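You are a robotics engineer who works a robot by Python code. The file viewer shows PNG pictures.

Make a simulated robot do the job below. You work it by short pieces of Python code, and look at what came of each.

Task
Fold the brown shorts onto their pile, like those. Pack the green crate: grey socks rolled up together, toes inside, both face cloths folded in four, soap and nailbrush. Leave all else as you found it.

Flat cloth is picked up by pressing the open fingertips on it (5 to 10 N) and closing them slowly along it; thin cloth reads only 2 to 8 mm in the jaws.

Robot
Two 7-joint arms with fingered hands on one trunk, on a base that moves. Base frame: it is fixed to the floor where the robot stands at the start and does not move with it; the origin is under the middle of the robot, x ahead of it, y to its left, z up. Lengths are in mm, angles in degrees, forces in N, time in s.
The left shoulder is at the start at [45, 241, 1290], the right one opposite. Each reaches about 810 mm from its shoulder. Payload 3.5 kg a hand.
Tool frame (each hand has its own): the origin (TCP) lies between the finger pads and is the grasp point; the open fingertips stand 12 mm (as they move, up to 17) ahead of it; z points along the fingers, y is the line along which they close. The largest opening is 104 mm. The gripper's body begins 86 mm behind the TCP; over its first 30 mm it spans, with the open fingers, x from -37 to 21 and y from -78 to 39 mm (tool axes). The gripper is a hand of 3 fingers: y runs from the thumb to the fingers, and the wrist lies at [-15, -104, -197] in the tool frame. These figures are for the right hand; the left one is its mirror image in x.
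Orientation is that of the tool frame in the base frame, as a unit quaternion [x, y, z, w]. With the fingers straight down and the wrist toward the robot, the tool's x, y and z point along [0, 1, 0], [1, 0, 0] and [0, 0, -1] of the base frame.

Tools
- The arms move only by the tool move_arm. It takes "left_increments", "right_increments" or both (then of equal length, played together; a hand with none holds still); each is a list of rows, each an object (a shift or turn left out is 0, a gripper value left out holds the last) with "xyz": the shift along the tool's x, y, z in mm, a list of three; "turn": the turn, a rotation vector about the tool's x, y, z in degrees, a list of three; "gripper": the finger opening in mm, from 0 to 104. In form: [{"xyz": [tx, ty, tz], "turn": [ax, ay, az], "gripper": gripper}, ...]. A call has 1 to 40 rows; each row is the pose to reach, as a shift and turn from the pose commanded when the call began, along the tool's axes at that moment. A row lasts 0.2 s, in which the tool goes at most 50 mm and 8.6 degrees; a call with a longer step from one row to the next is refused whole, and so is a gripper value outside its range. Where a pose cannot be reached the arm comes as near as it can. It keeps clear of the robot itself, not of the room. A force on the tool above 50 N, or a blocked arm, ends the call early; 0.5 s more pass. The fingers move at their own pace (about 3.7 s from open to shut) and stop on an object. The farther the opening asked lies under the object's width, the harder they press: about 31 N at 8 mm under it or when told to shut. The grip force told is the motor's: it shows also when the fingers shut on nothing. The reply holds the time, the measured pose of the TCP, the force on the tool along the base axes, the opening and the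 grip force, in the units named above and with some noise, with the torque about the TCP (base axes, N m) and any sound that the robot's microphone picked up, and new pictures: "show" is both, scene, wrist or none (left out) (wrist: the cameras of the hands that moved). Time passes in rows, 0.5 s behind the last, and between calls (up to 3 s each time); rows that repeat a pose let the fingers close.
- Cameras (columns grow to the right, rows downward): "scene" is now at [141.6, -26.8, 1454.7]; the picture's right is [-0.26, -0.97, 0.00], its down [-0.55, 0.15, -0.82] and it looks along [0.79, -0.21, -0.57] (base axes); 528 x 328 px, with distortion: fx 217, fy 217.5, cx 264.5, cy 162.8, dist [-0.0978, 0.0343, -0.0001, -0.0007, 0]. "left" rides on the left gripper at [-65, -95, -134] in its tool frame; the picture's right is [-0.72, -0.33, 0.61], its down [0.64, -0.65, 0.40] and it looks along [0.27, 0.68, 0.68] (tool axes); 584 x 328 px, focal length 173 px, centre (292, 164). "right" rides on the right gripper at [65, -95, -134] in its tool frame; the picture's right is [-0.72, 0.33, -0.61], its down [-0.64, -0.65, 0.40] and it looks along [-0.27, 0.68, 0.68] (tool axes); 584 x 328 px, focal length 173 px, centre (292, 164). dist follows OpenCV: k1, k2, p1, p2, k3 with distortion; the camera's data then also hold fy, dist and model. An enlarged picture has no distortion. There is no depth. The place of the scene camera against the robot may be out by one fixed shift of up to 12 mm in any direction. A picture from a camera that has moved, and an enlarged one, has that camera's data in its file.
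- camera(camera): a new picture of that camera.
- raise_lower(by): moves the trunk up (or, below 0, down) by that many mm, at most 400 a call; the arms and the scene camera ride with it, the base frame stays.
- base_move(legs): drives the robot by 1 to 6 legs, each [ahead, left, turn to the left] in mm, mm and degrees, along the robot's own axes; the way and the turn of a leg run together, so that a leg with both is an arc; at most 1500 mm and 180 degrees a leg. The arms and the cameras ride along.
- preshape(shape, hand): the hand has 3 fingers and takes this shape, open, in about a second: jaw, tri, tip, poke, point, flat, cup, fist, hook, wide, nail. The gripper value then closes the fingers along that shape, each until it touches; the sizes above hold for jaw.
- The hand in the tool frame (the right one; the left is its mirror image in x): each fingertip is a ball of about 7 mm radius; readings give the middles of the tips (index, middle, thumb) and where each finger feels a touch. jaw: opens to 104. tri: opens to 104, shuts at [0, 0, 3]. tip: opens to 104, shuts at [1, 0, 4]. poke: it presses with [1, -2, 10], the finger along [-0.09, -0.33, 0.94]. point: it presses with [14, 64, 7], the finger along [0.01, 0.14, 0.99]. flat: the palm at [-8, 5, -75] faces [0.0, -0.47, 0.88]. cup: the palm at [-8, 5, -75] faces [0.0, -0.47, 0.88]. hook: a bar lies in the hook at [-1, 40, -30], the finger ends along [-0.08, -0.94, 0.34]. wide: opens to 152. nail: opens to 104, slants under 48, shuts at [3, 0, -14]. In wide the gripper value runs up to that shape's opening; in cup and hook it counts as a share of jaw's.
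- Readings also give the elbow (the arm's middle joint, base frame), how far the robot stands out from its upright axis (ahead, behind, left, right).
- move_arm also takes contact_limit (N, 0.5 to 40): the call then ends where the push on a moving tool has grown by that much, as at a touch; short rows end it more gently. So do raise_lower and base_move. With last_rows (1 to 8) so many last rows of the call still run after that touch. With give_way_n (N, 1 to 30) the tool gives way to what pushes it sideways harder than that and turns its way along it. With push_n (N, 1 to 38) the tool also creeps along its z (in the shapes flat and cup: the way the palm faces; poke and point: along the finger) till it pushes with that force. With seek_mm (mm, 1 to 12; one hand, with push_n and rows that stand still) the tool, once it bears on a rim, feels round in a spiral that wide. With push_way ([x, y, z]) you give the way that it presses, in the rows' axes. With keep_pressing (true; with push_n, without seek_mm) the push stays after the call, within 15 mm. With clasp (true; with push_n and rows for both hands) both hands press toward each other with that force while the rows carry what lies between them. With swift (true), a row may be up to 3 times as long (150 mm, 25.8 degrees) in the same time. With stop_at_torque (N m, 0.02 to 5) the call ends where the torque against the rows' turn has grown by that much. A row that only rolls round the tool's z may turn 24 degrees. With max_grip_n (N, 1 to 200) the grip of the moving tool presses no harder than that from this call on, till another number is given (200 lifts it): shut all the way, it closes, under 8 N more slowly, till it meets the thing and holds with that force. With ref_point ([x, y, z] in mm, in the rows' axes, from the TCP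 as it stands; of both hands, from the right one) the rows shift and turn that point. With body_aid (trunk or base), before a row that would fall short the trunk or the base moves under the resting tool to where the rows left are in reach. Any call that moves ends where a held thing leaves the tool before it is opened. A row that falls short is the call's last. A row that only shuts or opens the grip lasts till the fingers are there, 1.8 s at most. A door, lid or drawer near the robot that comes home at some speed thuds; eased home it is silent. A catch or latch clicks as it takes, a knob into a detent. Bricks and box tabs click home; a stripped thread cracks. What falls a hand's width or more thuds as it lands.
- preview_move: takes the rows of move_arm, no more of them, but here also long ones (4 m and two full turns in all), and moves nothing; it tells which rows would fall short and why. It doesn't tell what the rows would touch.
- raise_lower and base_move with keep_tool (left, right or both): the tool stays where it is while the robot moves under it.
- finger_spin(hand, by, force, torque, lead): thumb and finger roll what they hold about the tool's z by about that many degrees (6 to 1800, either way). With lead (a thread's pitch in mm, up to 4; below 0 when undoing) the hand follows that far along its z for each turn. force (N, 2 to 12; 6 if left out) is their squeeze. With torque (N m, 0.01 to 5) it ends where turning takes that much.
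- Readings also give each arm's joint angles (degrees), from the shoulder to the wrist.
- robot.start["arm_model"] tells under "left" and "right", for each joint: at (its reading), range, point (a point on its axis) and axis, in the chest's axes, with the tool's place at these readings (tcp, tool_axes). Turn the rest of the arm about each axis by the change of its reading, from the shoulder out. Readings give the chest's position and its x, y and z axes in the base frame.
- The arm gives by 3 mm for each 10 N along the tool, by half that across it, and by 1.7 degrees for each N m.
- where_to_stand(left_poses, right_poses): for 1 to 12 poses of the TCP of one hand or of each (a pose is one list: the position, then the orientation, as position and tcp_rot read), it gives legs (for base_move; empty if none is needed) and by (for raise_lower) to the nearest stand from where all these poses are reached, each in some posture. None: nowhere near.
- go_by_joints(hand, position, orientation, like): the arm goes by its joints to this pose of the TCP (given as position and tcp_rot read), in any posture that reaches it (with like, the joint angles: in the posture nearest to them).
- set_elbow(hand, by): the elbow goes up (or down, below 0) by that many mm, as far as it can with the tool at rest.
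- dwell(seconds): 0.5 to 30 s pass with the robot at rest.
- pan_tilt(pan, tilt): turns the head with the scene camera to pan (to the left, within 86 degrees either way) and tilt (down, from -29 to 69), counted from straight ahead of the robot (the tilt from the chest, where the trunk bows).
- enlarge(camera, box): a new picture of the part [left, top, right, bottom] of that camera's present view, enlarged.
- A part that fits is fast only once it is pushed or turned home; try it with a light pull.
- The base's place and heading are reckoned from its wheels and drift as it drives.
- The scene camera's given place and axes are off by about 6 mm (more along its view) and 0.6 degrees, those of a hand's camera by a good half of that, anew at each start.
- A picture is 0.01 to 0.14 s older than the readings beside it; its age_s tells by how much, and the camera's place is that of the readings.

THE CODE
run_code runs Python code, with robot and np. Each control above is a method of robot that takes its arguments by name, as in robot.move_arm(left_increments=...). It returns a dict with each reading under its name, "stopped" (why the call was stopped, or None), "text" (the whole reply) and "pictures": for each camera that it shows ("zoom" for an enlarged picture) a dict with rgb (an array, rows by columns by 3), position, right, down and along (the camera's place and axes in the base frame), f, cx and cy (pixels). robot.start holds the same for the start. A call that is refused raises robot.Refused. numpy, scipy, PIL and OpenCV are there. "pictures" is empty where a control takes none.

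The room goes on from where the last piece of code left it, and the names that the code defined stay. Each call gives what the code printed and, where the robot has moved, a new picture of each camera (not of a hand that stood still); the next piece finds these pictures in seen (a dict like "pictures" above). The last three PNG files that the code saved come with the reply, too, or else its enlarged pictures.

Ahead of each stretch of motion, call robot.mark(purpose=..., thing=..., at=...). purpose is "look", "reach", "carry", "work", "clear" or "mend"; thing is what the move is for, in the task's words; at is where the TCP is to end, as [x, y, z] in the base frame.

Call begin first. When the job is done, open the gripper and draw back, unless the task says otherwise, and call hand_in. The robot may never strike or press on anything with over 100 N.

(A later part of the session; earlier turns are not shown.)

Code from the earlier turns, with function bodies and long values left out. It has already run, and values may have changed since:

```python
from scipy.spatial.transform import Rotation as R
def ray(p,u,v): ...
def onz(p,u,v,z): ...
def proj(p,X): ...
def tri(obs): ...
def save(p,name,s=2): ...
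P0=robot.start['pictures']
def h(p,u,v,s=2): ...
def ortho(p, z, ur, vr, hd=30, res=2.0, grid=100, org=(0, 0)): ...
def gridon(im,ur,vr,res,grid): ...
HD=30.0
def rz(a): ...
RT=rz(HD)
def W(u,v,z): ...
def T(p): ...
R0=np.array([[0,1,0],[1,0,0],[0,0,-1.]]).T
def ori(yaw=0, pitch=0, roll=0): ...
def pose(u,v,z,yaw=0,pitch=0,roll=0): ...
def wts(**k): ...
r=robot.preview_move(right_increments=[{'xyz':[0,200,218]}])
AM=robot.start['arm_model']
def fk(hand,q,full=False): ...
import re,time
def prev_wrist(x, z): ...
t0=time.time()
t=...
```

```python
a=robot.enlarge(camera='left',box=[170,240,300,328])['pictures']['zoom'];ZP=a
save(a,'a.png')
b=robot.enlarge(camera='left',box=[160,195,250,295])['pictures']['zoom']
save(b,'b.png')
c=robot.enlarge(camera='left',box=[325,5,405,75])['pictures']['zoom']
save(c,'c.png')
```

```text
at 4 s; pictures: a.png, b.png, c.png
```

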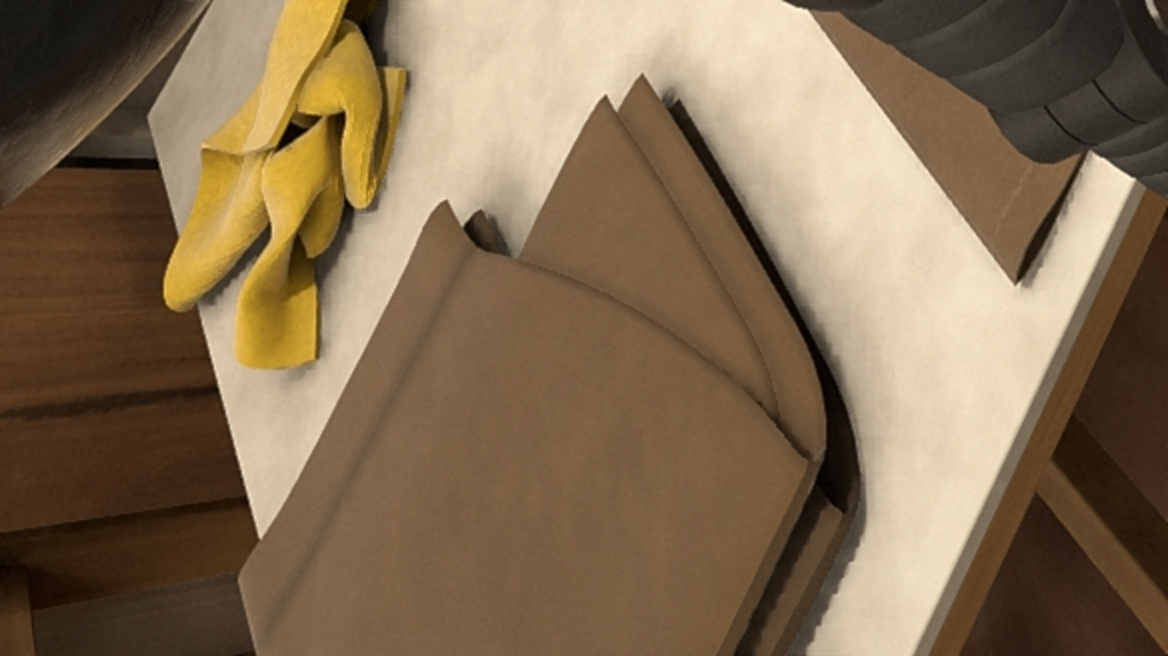

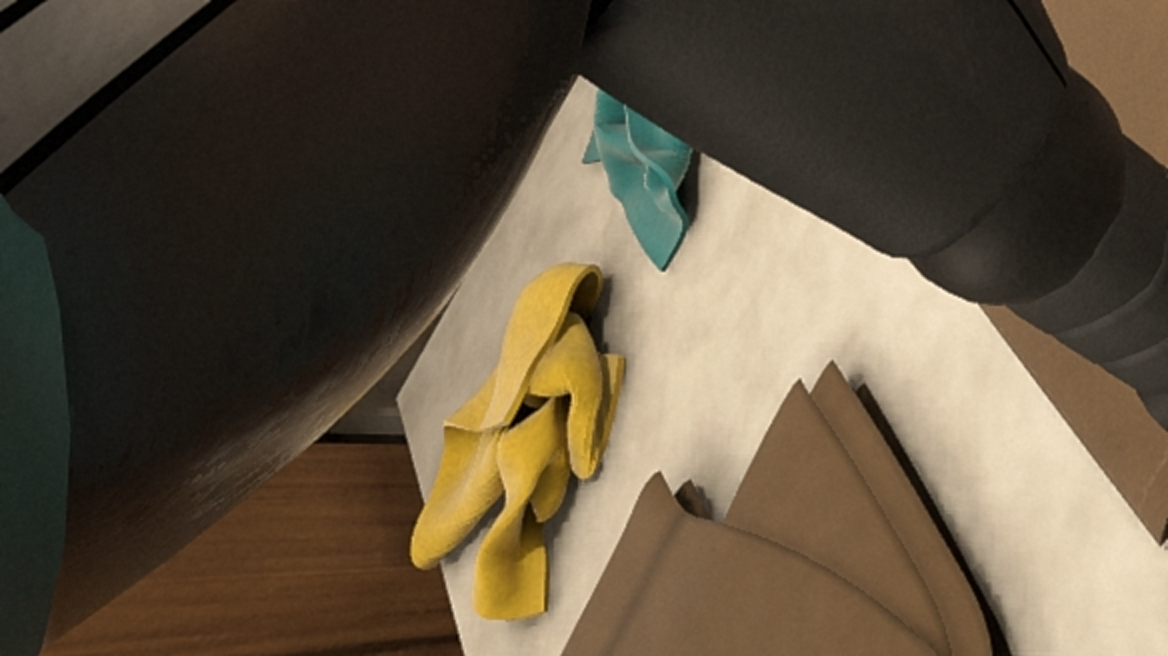

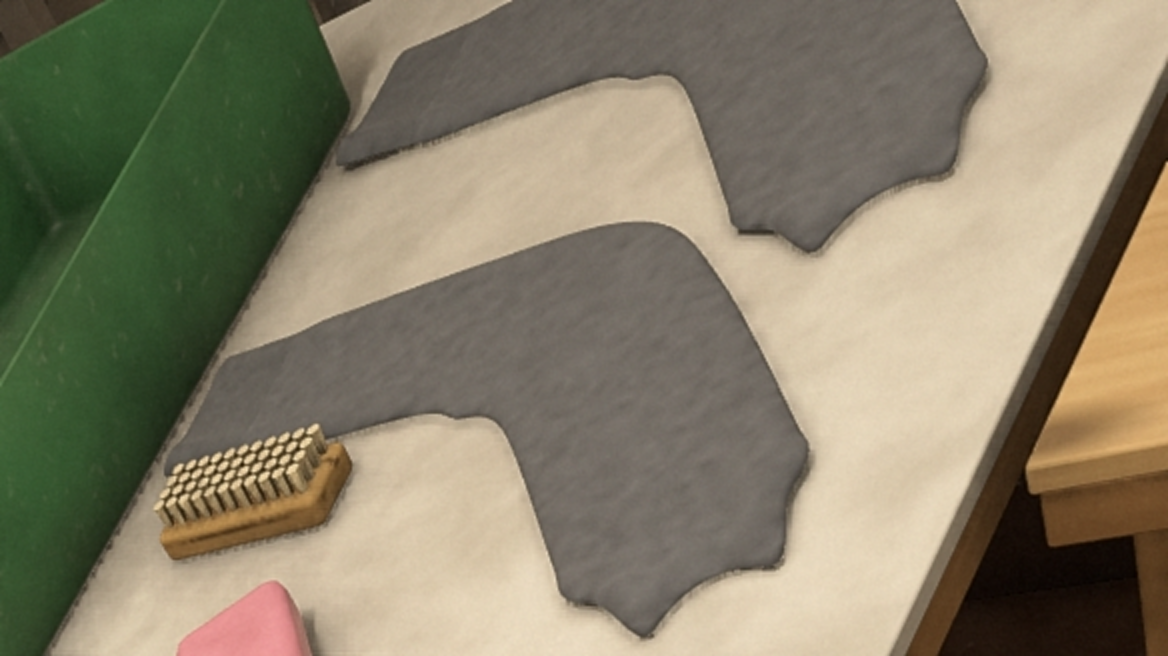

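```python
from scipy.optimize import least_squares
from scipy.spatial.transform import Slerp, RotationSpline
from scipy.interpolate import PchipInterpolator
S=dict(robot.start)
def upd(r):
    for k,v in r.items():
        if k not in('pictures',): S[k]=v
    return r
def cur(hd): return np.array(S[hd+'_position'],float),R.from_quat(S[hd+'_tcp_rot']).as_matrix()
def ypr(O):
    M=rz(-HD)@O@R0.T
    a=R.from_matrix(M).as_euler('ZXY',degrees=True); return np.array([a[0],-a[2],a[1]])
def st(r=None,hands=('left','right')):
    if r is not None and r.get('stopped'): print('STOPPED:',r['stopped'])
    for hd in hands:
        p,O=cur(hd)
        print(hd[0].upper(),'uvz',T(p),'ypr',ypr(O).round(),'F',T(S[hd+'_wrist_force']),'gap',S[hd+'_finger_gap'],'grip',S[hd+'_grasp_force'],'q',np.round(S[hd+'_joint angles']).astype(int).tolist(),'elb',T(S[hd+'_elbow']).round())
    b=S['robot x, y, heading'];print('base uv',T([b[0],b[1],0])[:2],'psi',round(b[2]-HD,1),'chest',T(S['chest position']),'t',S['t'])
    if r is not None:
        known=('t:','left_','right_','trunk travel','robot x','stands out','chest ','head pan')
        for l in r['text'].split('\n'):
            if not l.startswith(known) or 'touch' in l: print('  >',l)
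def WP(u,v,z,yaw=0,pitch=0,roll=0,g=None): return (W(u,v,z),ori(yaw,pitch,roll),g)
def curve(start,wps,N=400):
    P=[start[0]]+[w[0] for w in wps];O=[start[1]]+[w[1] for w in wps]
    return np.array(P),R.from_matrix(np.array(O))
def plan(L=None,Rr=None,step=42,ang=7.5,ease=True,start=None,nmin=1):
    hs={k:v for k,v in(('left',L),('right',Rr)) if v}
    n=len(next(iter(hs.values())));assert all(len(v)==n for v in hs.values())
    cs={k:curve(start[k] if start else cur(k),v) for k,v in hs.items()}
    seg=np.zeros(n)
    for k,(P,O) in cs.items():
        for i in range(n): seg[i]=max(seg[i],np.linalg.norm(P[i+1]-P[i])/step,np.degrees((O[i+1]*O[i].inv()).magnitude())/ang,.3)
    ts=np.r_[0,np.cumsum(seg)]
    f={}
    for k,(P,O) in cs.items():
        pf=PchipInterpolator(ts,np.array([T(p) for p in P])) if n>1 else (lambda t,P=P:T(P[0])+(np.atleast_1d(t)/ts[-1])[:,None]*(T(P[1])-T(P[0])))
        f[k]=(pf,Slerp(ts,O))
    tt=np.linspace(0,ts[-1],600);ds=np.full(599,1e-4)
    for k,(pf,sl) in f.items():
        p=pf(tt);o=sl(tt)
        ds=np.maximum(ds,np.maximum(np.linalg.norm(np.diff(p,axis=0),axis=1)/step,np.degrees((o[1:]*o[:-1].inv()).magnitude())/ang))
    s=np.r_[0,np.cumsum(ds)]
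    if ease and s[-1]>1.5:
        m=max(int(np.ceil(s[-1]+1.1)),nmin);w=np.ones(m);w[0]=.5;w[-1]=.4
    else:
        m=max(int(np.ceil(s[-1])),nmin);w=np.ones(m)
    ti=np.interp(np.cumsum(w)/w.sum()*s[-1],s,tt).clip(0,ts[-1])
    out={}
    for k,(pf,sl) in f.items():
        p=pf(ti);o=sl(ti).as_matrix()
        gs=[]
        for t in ti:
            j=min(max(np.searchsorted(ts,t-1e-9)-1,0),n-1);gs.append(hs[k][j][2])
        out[k]=[(RT@p[i],o[i],gs[i]) for i in range(m)]
    return out
def rows(hd,ab,ref=None):
    p0,O0=ref or cur(hd);o=[]
    for p,O,g in ab:
        d={'xyz':[round(float(x),2) for x in O0.T@(p-p0)],'turn':[round(float(x),2) for x in np.degrees(R.from_matrix(O0.T@O).as_rotvec())]}
        if g is not None:d['gripper']=float(g)
        o.append(d)
    return o
def pv(L=None,Rr=None,**k):
    pl=plan(L,Rr,**k)
    r=robot.preview_move(**{h_+'_increments':rows(h_,a[:40]) for h_,a in pl.items()})
    print(len(next(iter(pl.values()))),'rows:','\n'.join(l for l in r['text'].split('\n') if 'fingertips at' not in l));return r
def mv(L=None,Rr=None,step=42,ang=7.5,ease=True,nmin=1,quiet=False,**kw):
    pl=plan(L,Rr,step,ang,ease,nmin=nmin);m=len(next(iter(pl.values())))
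    for i in range(0,m,40):
        r=upd(robot.move_arm(**{h_+'_increments':rows(h_,a[i:i+40]) for h_,a in pl.items()},**kw))
        if r['stopped']:break
    if not quiet: st(r,tuple(pl))
    return r
def mark(purpose,thing,uvz): robot.mark(purpose=purpose,thing=thing,at=[round(float(x)) for x in W(*uvz[:3])])
def baseuv():
    b=S['robot x, y, heading'];return T([b[0],b[1],0])[:2],b[2]-HD
def leg(u,v,psi,frm=None):
    (b,p0)=frm or baseuv();d=rz(-p0)[:2,:2]@(np.array([u,v])-b);th=np.radians(psi-p0)
    return d,th
# offline IK
def chestpose(u,v,psi,dz):
    fw=25-0.22*dz;pit=4-0.025*dz
    Rc=rz(HD+psi)@R.from_euler('y',pit,degrees=True).as_matrix()
    return W(u,v,0)+rz(HD+psi)@np.array([fw,0,1291+dz]),Rc
def ik(hd,P,O,ch,q0=None,w=0.02):
    c,Rc=ch;Pl=Rc.T@(P-c);Ol=Rc.T@O
    rg=np.array(AM[hd]['range']);q0=np.array(q0 if q0 is not None else [50,35,-35,90,30,-60,30.]).clip(rg[:,0]+2.1,rg[:,1]-2.1)
    def res(q):
        p,o=fk(hd,q);return np.r_[p-Pl,200*R.from_matrix(o@Ol.T).as_rotvec(),w*(q-q0)]
    s=least_squares(res,q0,bounds=(rg[:,0]+2,rg[:,1]-2),max_nfev=60)
    p,o,pts,ax=fk(hd,s.x,True)
    return s.x,float(np.linalg.norm(s.fun[:6])),np.array([T(c+Rc@x) for x in pts])
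def chk(hd,wp,base,q0=None):
    q,e,pts=ik(hd,wp[0],wp[1],chestpose(*base),q0)
    print(hd[0],T(wp[0]).round(),ypr(wp[1]).round(),'err',round(e,1),'q',q.round().astype(int).tolist(),'sh',pts[1].round(),'elb',pts[3].round(),'wr',pts[5].round(),'d',round(np.linalg.norm(pts[5]-pts[1])))
    return q
for base,pts in [((285,80,-40,-180),[('left',WP(1035,-105,825)),('right',WP(635,0,825)),('left',WP(1035,-200,920)),('right',WP(635,-150,980))]),((285,-170,-40,-180),[('left',WP(1035,-350,920)),('right',WP(635,-400,980)),('left',WP(1035,-445,835,0,0,30)),('right',WP(635,-550,835,0,0,30))])]:
    print(base)
    for hd,w_ in pts: chk(hd,w_,base)
```

```text
(285, 80, -40, -180)
l [1035. -105.  825.] [-0. -0.  0.] err 0.0 q [66, 24, -37, 61, 14, -83, 55] sh [ 504.  210. 1108.] elb [765. 131. 975.] wr [ 931.  -90. 1022.] d 528
r [635.   0. 825.] [-0. -0.  0.] err 0.0 q [46, -11, -75, 111, 10, -101, 46] sh [ 195. -158. 1108.] elb [ 390. -213.  883.] wr [ 530.  -15. 1022.] d 375
l [1035. -200.  920.] [-0. -0.  0.] err 0.1 q [92, 4, -44, 21, 16, -75, 52] sh [ 504.  210. 1108.] elb [ 737.   17. 1096.] wr [ 930. -185. 1117.] d 581
r [ 635. -150.  980.] [-0. -0.  0.] err 0.0 q [74, 5, -53, 119, 47, -109, 45] sh [ 195. -158. 1108.] elb [ 410. -341.  996.] wr [ 530. -165. 1177.] d 343
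(285, -170, -40, -180)
l [1035. -350.  920.] [-0. -0.  0.] err 0.0 q [74, 26, -36, 66, 17, -94, 51] sh [ 504.  -40. 1108.] elb [ 781. -122. 1015.] wr [ 931. -335. 1117.] d 518
r [ 635. -400.  980.] [-0. -0.  0.] err 0.0 q [74, 5, -53, 119, 47, -109, 45] sh [ 195. -408. 1108.] elb [ 410. -591.  996.] wr [ 530. -415. 1177.] d 343
l [1035. -445.  835.] [-0.  0. 30.] err 50.0 q [87, -3, -65, 11, 15, -74, 51] sh [ 504.  -40. 1108.] elb [ 703. -264. 1061.] wr [ 886. -471. 1017.] d 583
r [ 635. -550.  835.] [-0.  0. 30.] err 0.0 q [48, 26, -34, 95, 71, -75, 8] sh [ 195. -408. 1108.] elb [ 268. -624.  908.] wr [ 530. -662.  998.] d 434
at 4 s; pictures: none, as the robot has not moved
```

```python
def twist(u,v,psi,frm=None):
    d,th=leg(u,v,psi,frm)
    if abs(th)>1e-4:
        Vm=np.array([[np.sin(th),-(1-np.cos(th))],[1-np.cos(th),np.sin(th)]])/th;d=np.linalg.solve(Vm,d)
    return [round(float(d[0]),1),round(float(d[1]),1),round(float(np.degrees(th)),1)]
def drive(*tg,**kw):
    legs=[];frm=baseuv()
    for u,v,psi in tg:
        legs.append(twist(u,v,psi,frm));frm=(np.array([u,v]),psi)
    r=upd(robot.base_move(legs=legs,**kw));st(r);return r
def RP(a,l,z,yaw=0,pitch=0,roll=0,g=None):
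    b,psi=baseuv();p=b+rz(psi)[:2,:2]@np.array([a,l]);return WP(p[0],p[1],z,psi+yaw,pitch,roll,g)
def look(pan,tilt):
    r=upd(robot.pan_tilt(pan=pan,tilt=tilt));return r['pictures']['scene']
def zoom(cam,box): return robot.enlarge(camera=cam,box=[int(x) for x in box])['pictures']['zoom']
def snap(cam): return robot.camera(camera=cam)['pictures'][cam]
upd(robot.pan_tilt(pan=15,tilt=48))
mark('reach','brown shorts',(1035,-105,900))
r=mv(L=[RP(440,340,1130,10,g=60)],Rr=[RP(420,-250,1130,10,g=60)])
r=drive((280,80,-40))
PA=r['pictures']['scene'];save(PA,'a.png')
```

```text
L uvz [ 549.5   76.  1130.2] ypr [-20.  -0.   0.] F [-0.4  0.2  0.5] gap 60.3 grip 0.1 q [80, 78, -67, 128, 62, -81, 60] elb [ 382.  391. 1279.]
R uvz [ 236.6 -424.6 1130.3] ypr [-20.   0.   0.] F [ 0.1 -0.4  0. ] gap 59.8 grip 0.0 q [42, 44, -15, 135, 52, -108, 36] elb [ -49. -488. 1131.]
base uv [-1.4  2.5] psi -30.1 chest [  21.9  -12.7 1290.5] t 7.8
  > left joints allow a turn about the tool's z of: [210.0, -120.0]
  > right joints allow a turn about the tool's z of: [130.0, -220.0]
L uvz [ 842.1   66.6 1129.8] ypr [-30.  -0.   0.] F [ 0.4 -0.   0.2] gap 60.3 grip 0.1 q [80, 78, -67, 128, 62, -81, 60] elb [ 729.  405. 1279.]
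R uvz [ 449.4 -374.5 1130.1] ypr [-30.  -0.  -0.] F [ 0.3 -0.4  0.4] gap 59.8 grip 0.1 q [42, 44, -16, 135, 52, -109, 36] elb [ 159. -389. 1132.]
base uv [289.6  86.2] psi -39.7 chest [ 306.9   67.6 1290.6] t 10.2
at 10 s; pictures: scene, right, left, a.png
```

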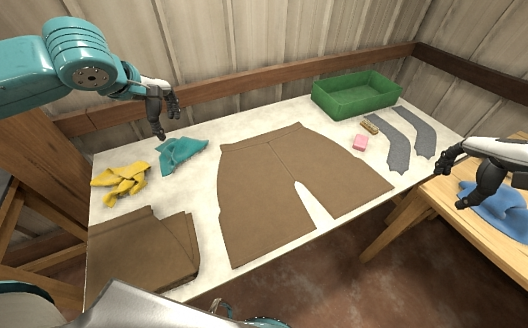

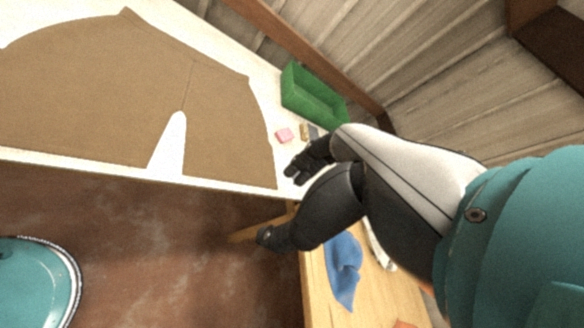

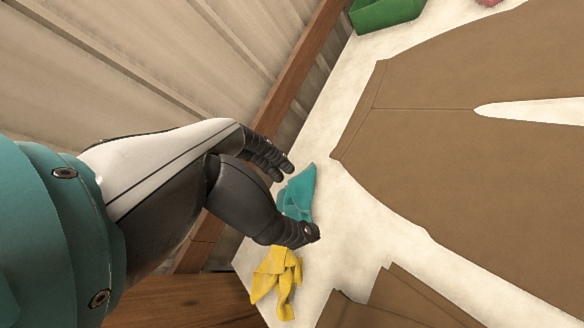

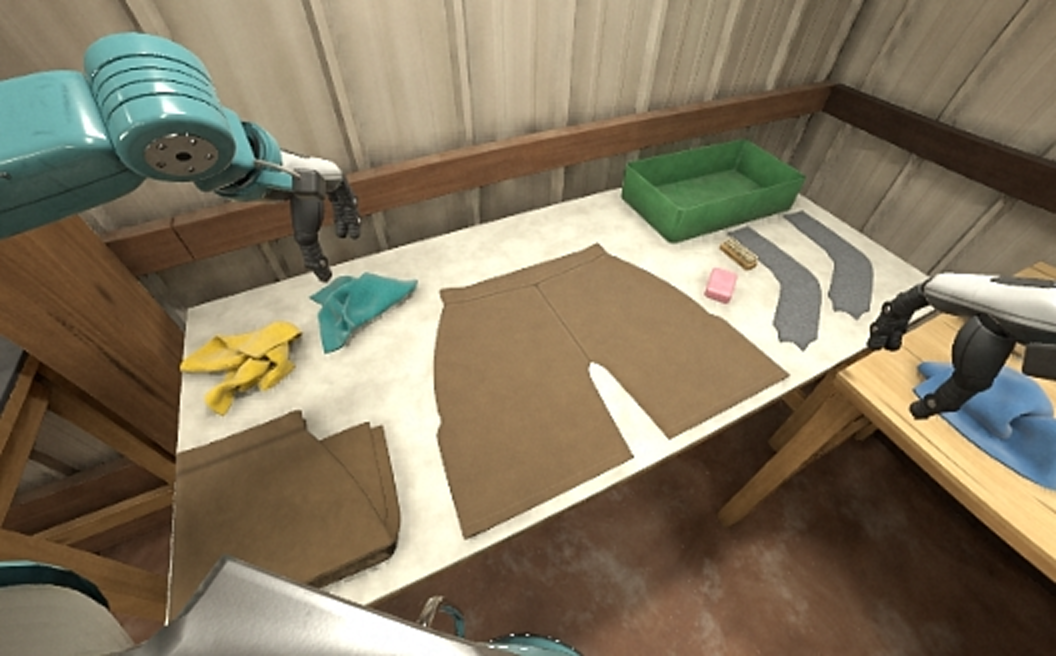

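```python
A0=dict(seen)
a=zoom('left',[230,150,350,328]);save(a,'a.png')
b=zoom('scene',[85,125,215,215]);save(b,'b.png')
c=zoom('right',[290,205,410,320]);save(c,'c.png')
```

```text
at 10 s; pictures: a.png, b.png, c.png
```

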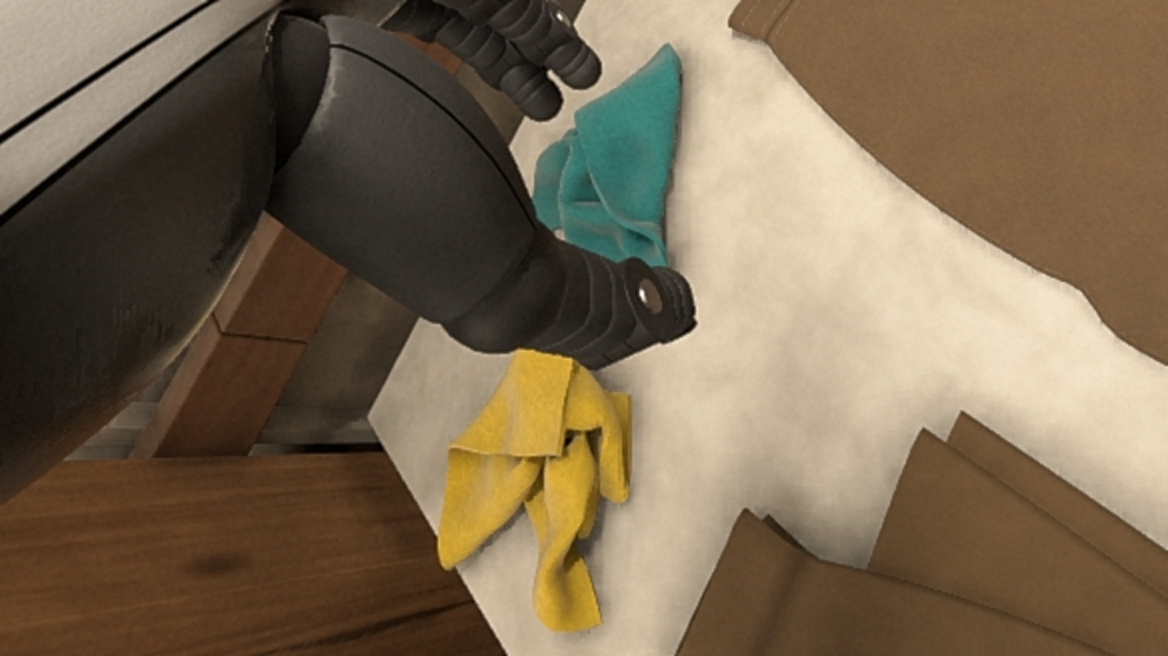

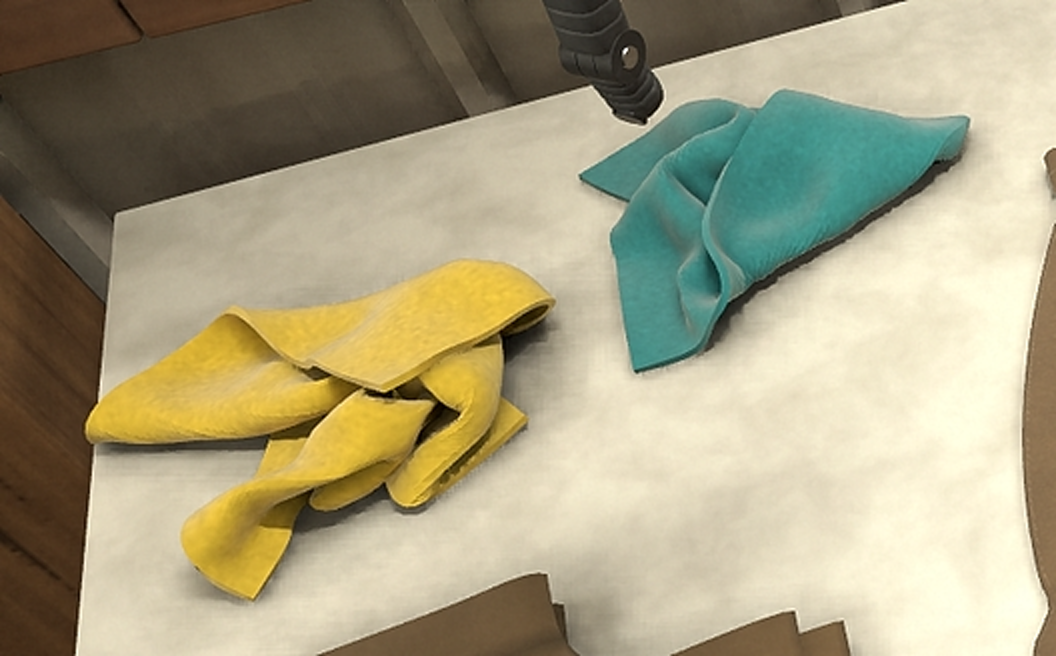

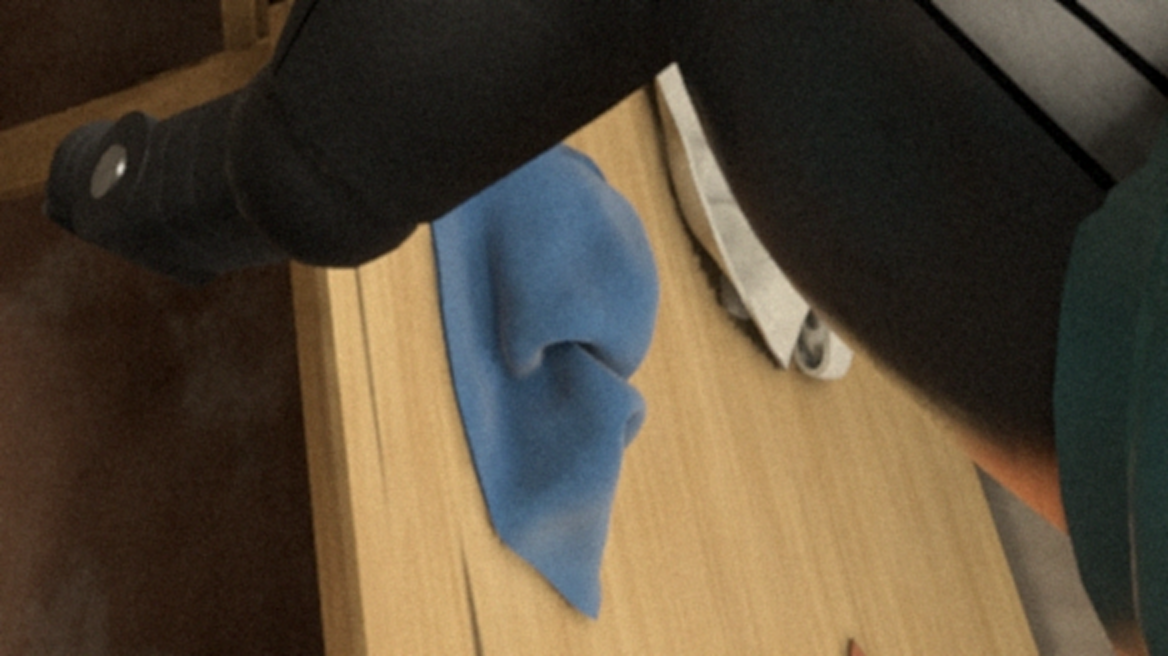

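```python
a=zoom('left',[255,155,335,225]);save(a,'a.png')
b=zoom('left',[235,243,315,325]);save(b,'b.png')
c=zoom('scene',[440,170,528,250]);save(c,'c.png')
```

```text
at 10 s; pictures: a.png, b.png, c.png
```

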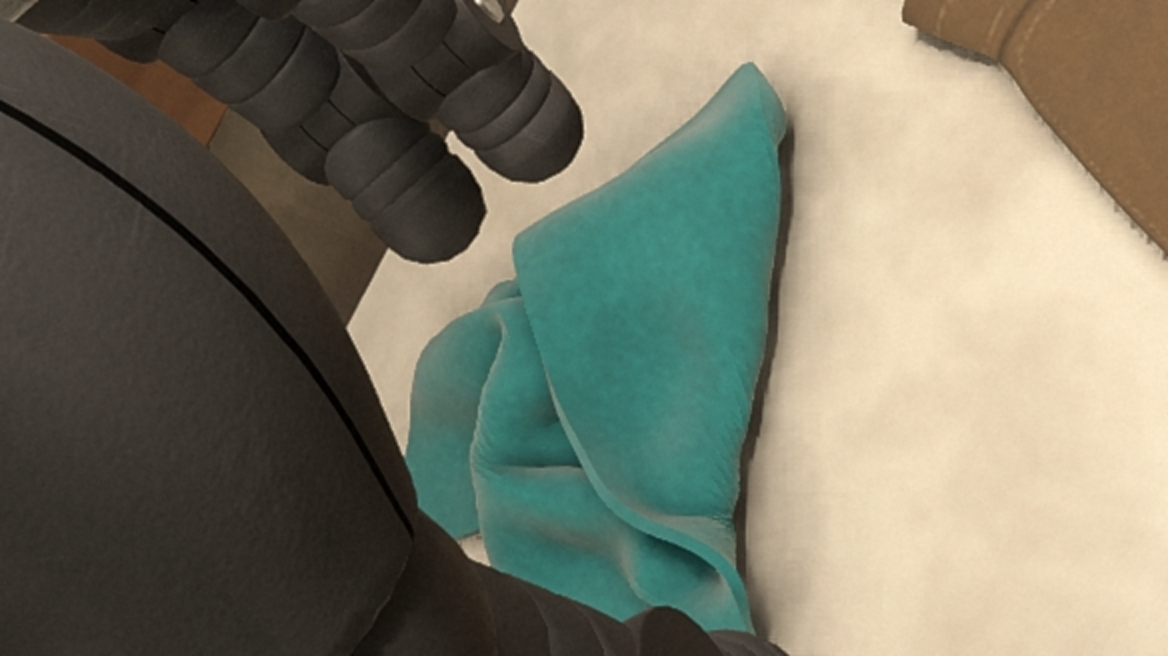

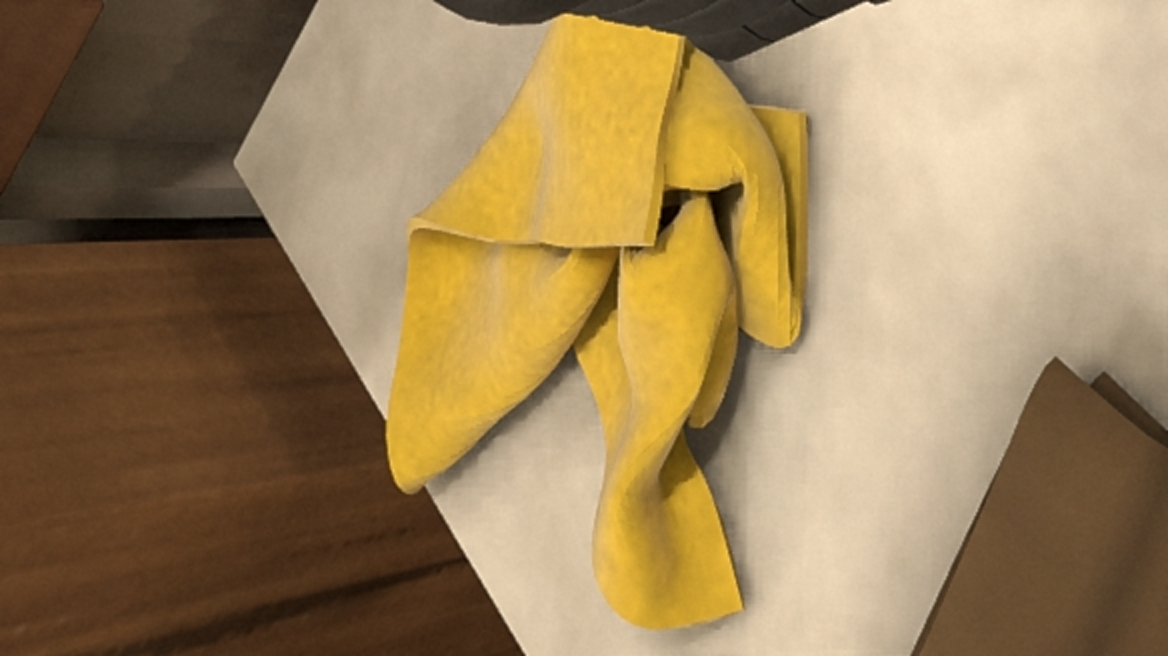

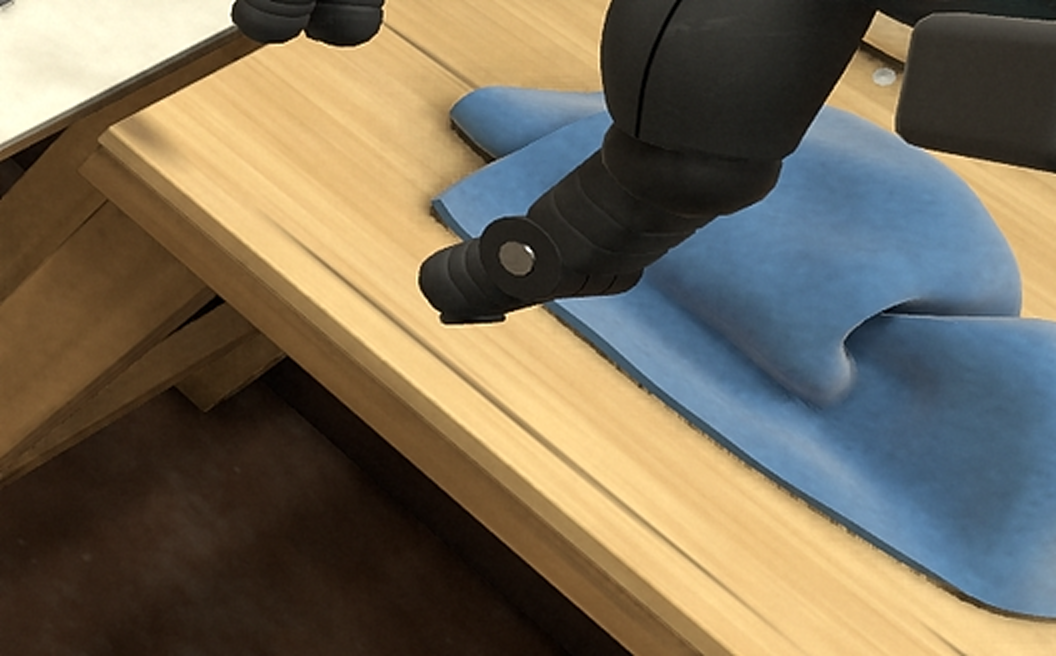

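```python
ZA=[zoom('scene',[200,110,410,280]),zoom('scene',[70,190,230,320]),zoom('scene',[300,60,470,185])]
ZAl=[zoom('left',[310,40,430,180]),zoom('left',[400,0,584,140]),zoom('left',[300,200,500,328])]
ZAr=[zoom('right',[0,0,300,200])]
mark('look','face cloths',(449,-374,1130))
p1=look(-70,28);save(p1,'a.png');PB=p1
z=zoom('scene',[150,110,400,260]);save(z,'b.png')
p2=look(80,25);save(p2,'c.png')
```

```text
at 15 s; pictures: scene, a.png, b.png, c.png
```

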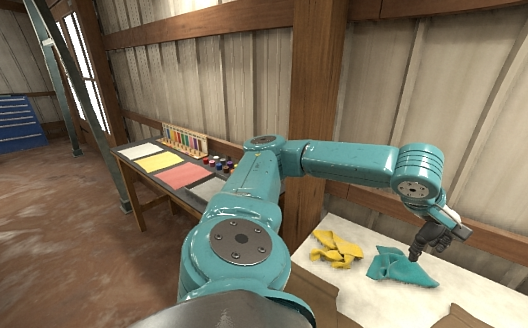

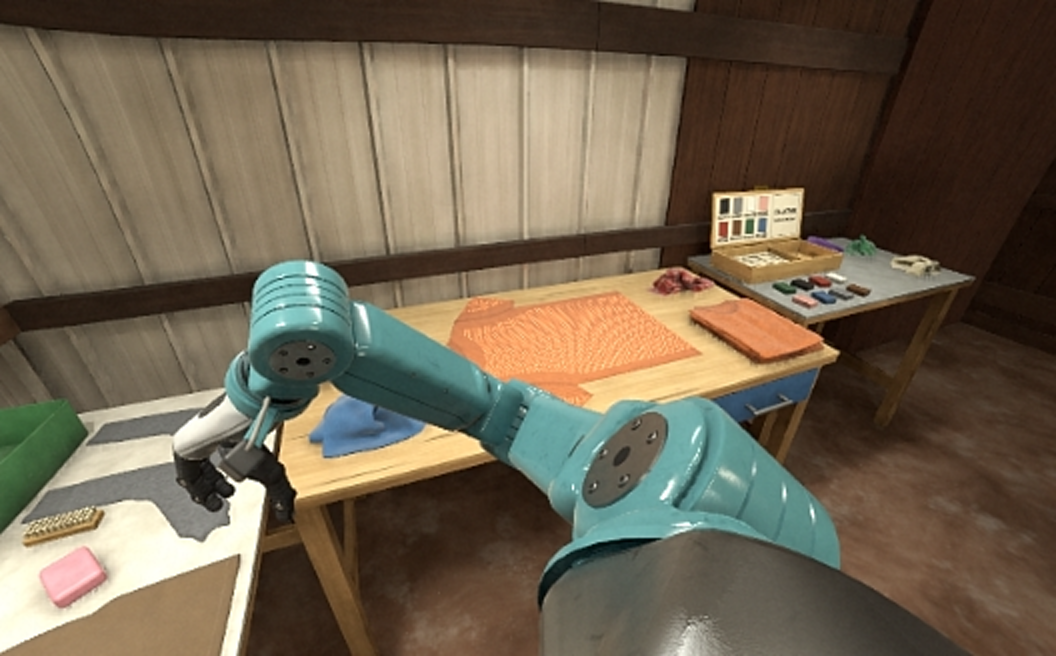

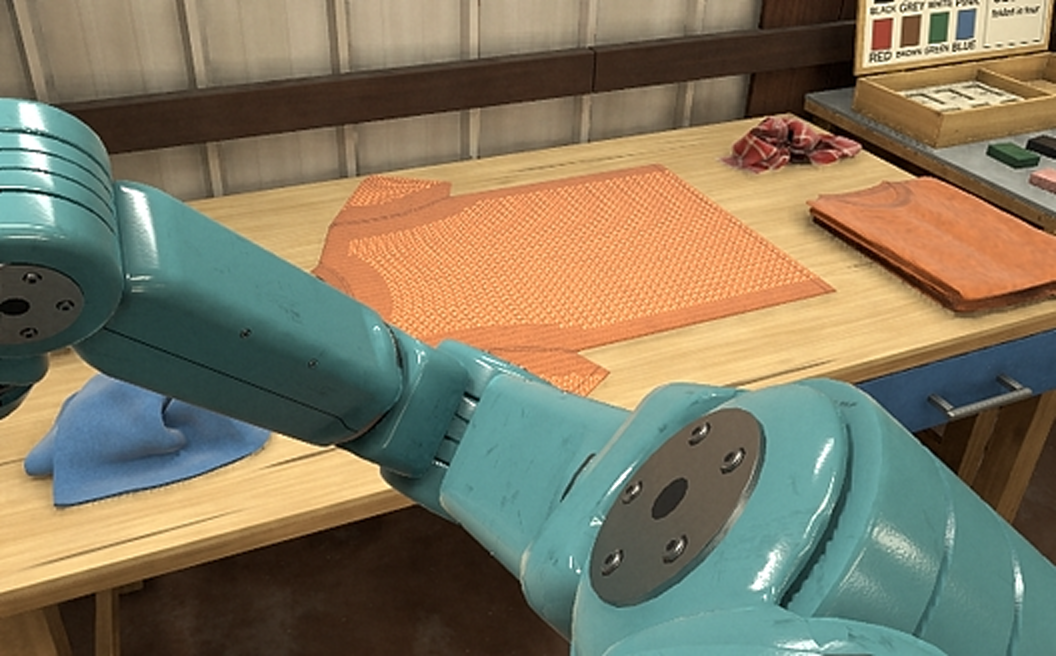

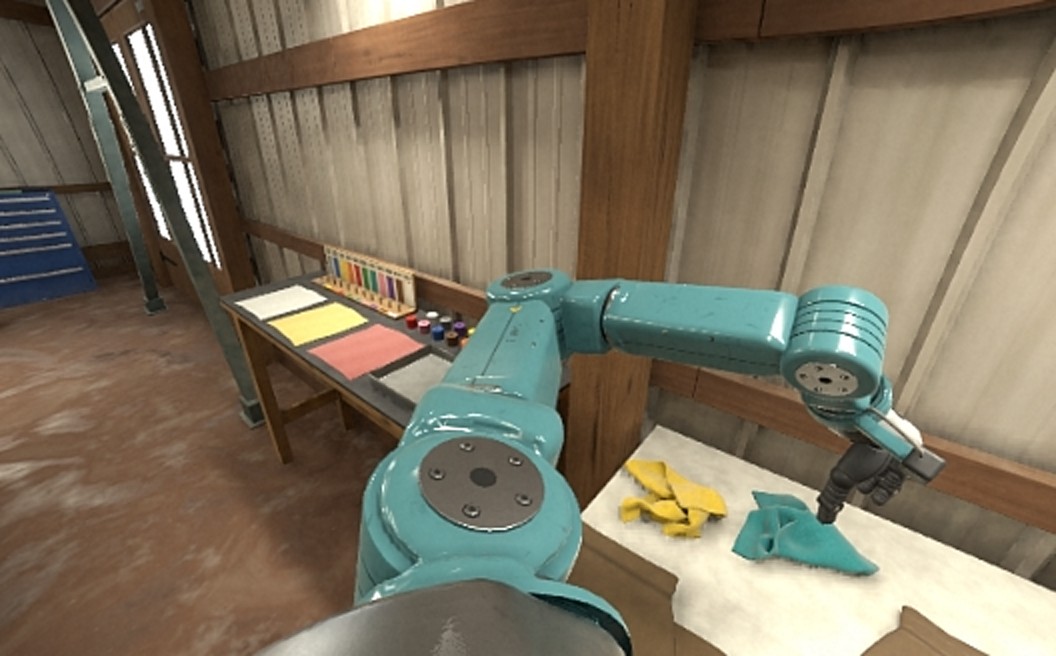

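```python
a=zoom('scene',[105,115,245,205]);save(a,'a.png')
b=zoom('scene',[300,215,445,300]);save(b,'b.png');ZY=b
```

```text
at 15 s; pictures: a.png, b.png
```

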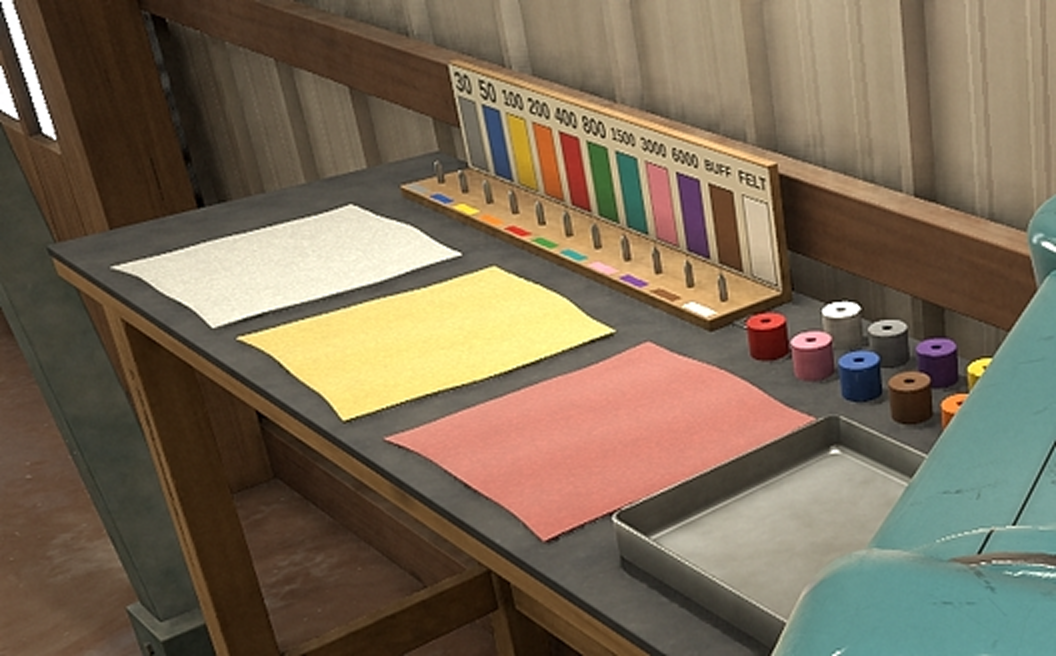

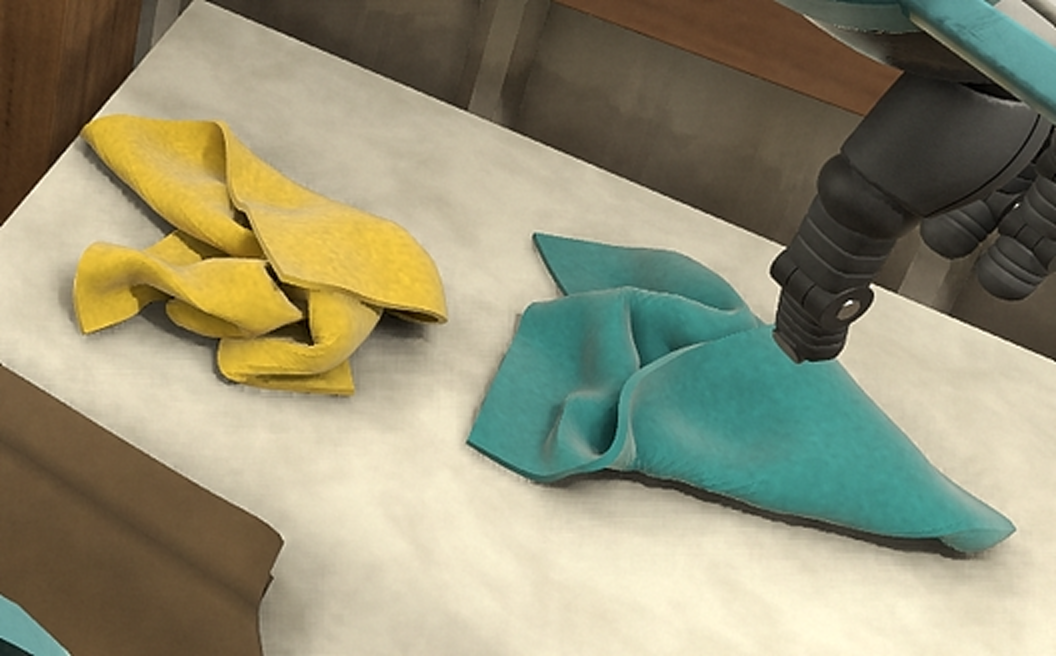

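```python
save(ZA[0],'a.png');save(ZAl[0],'b.png');save(ZAr[0],'c.png')
```

```text
at 15 s; pictures: a.png, b.png, c.png
```

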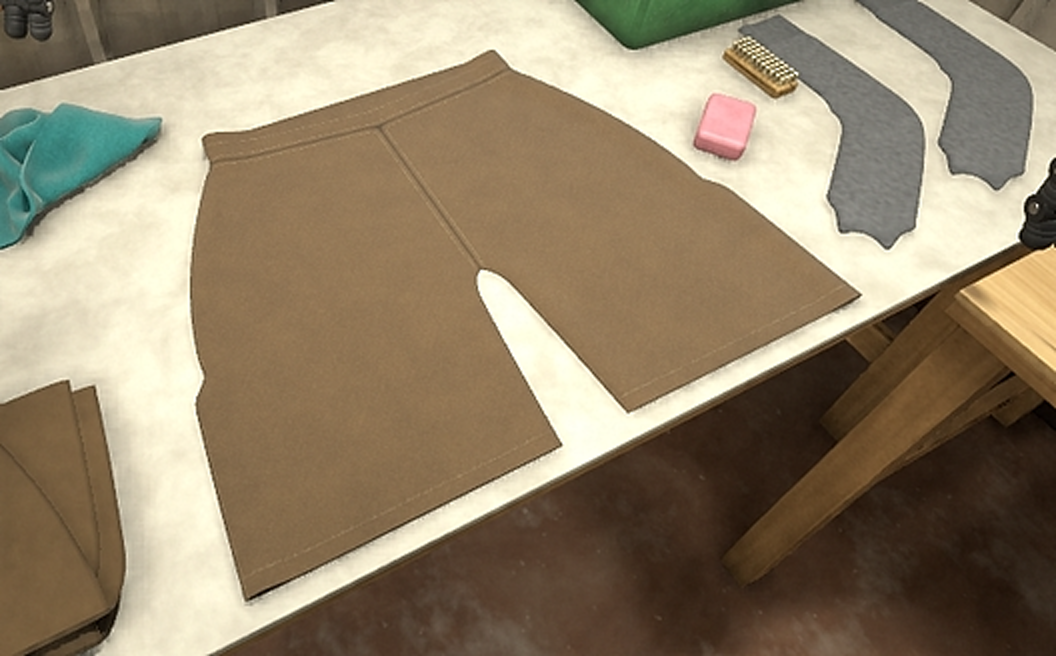

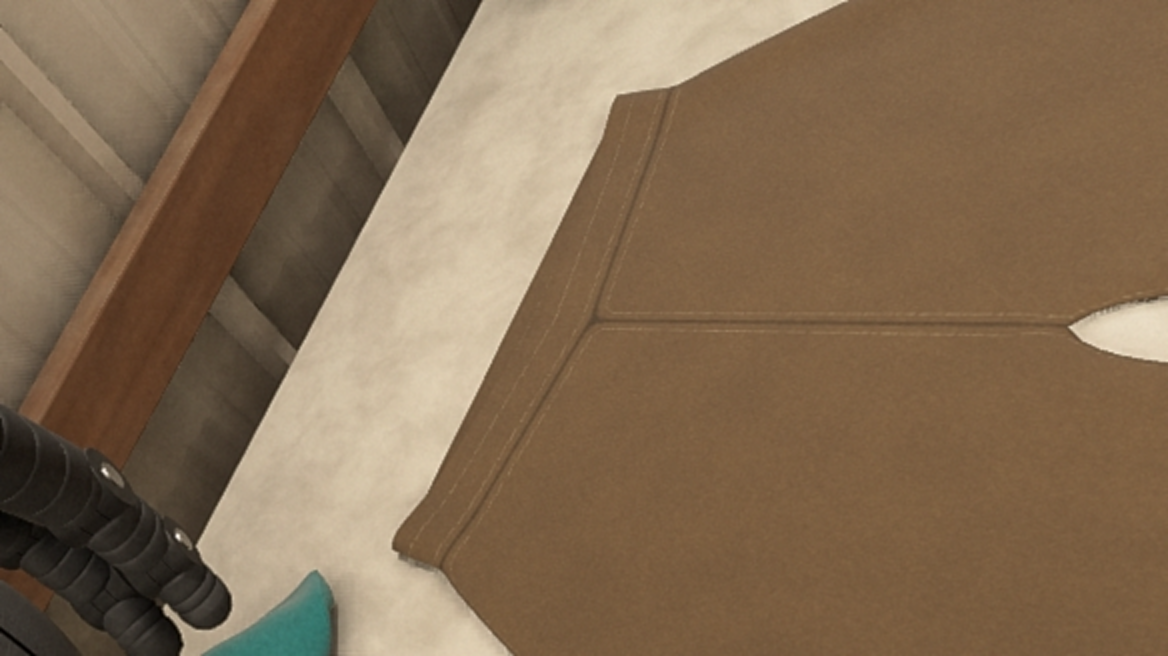

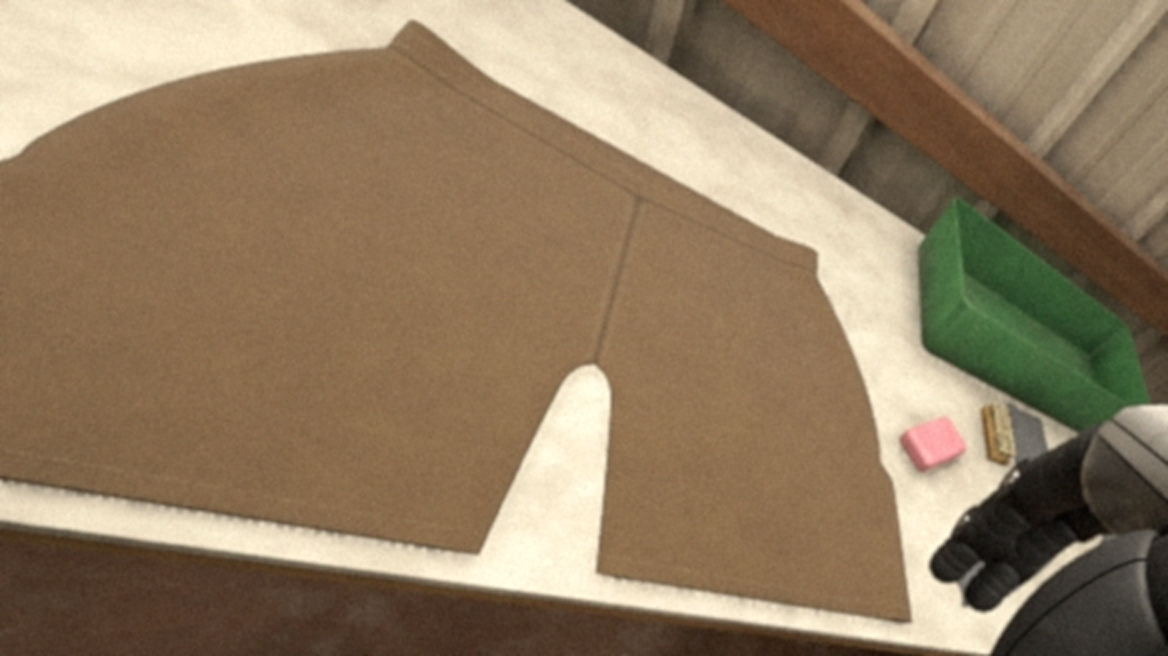

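```python
save(ZA[1],'a.png');save(ZA[2],'b.png');save(ZAl[2],'c.png')
```

```text
at 15 s; pictures: a.png, b.png, c.png
```

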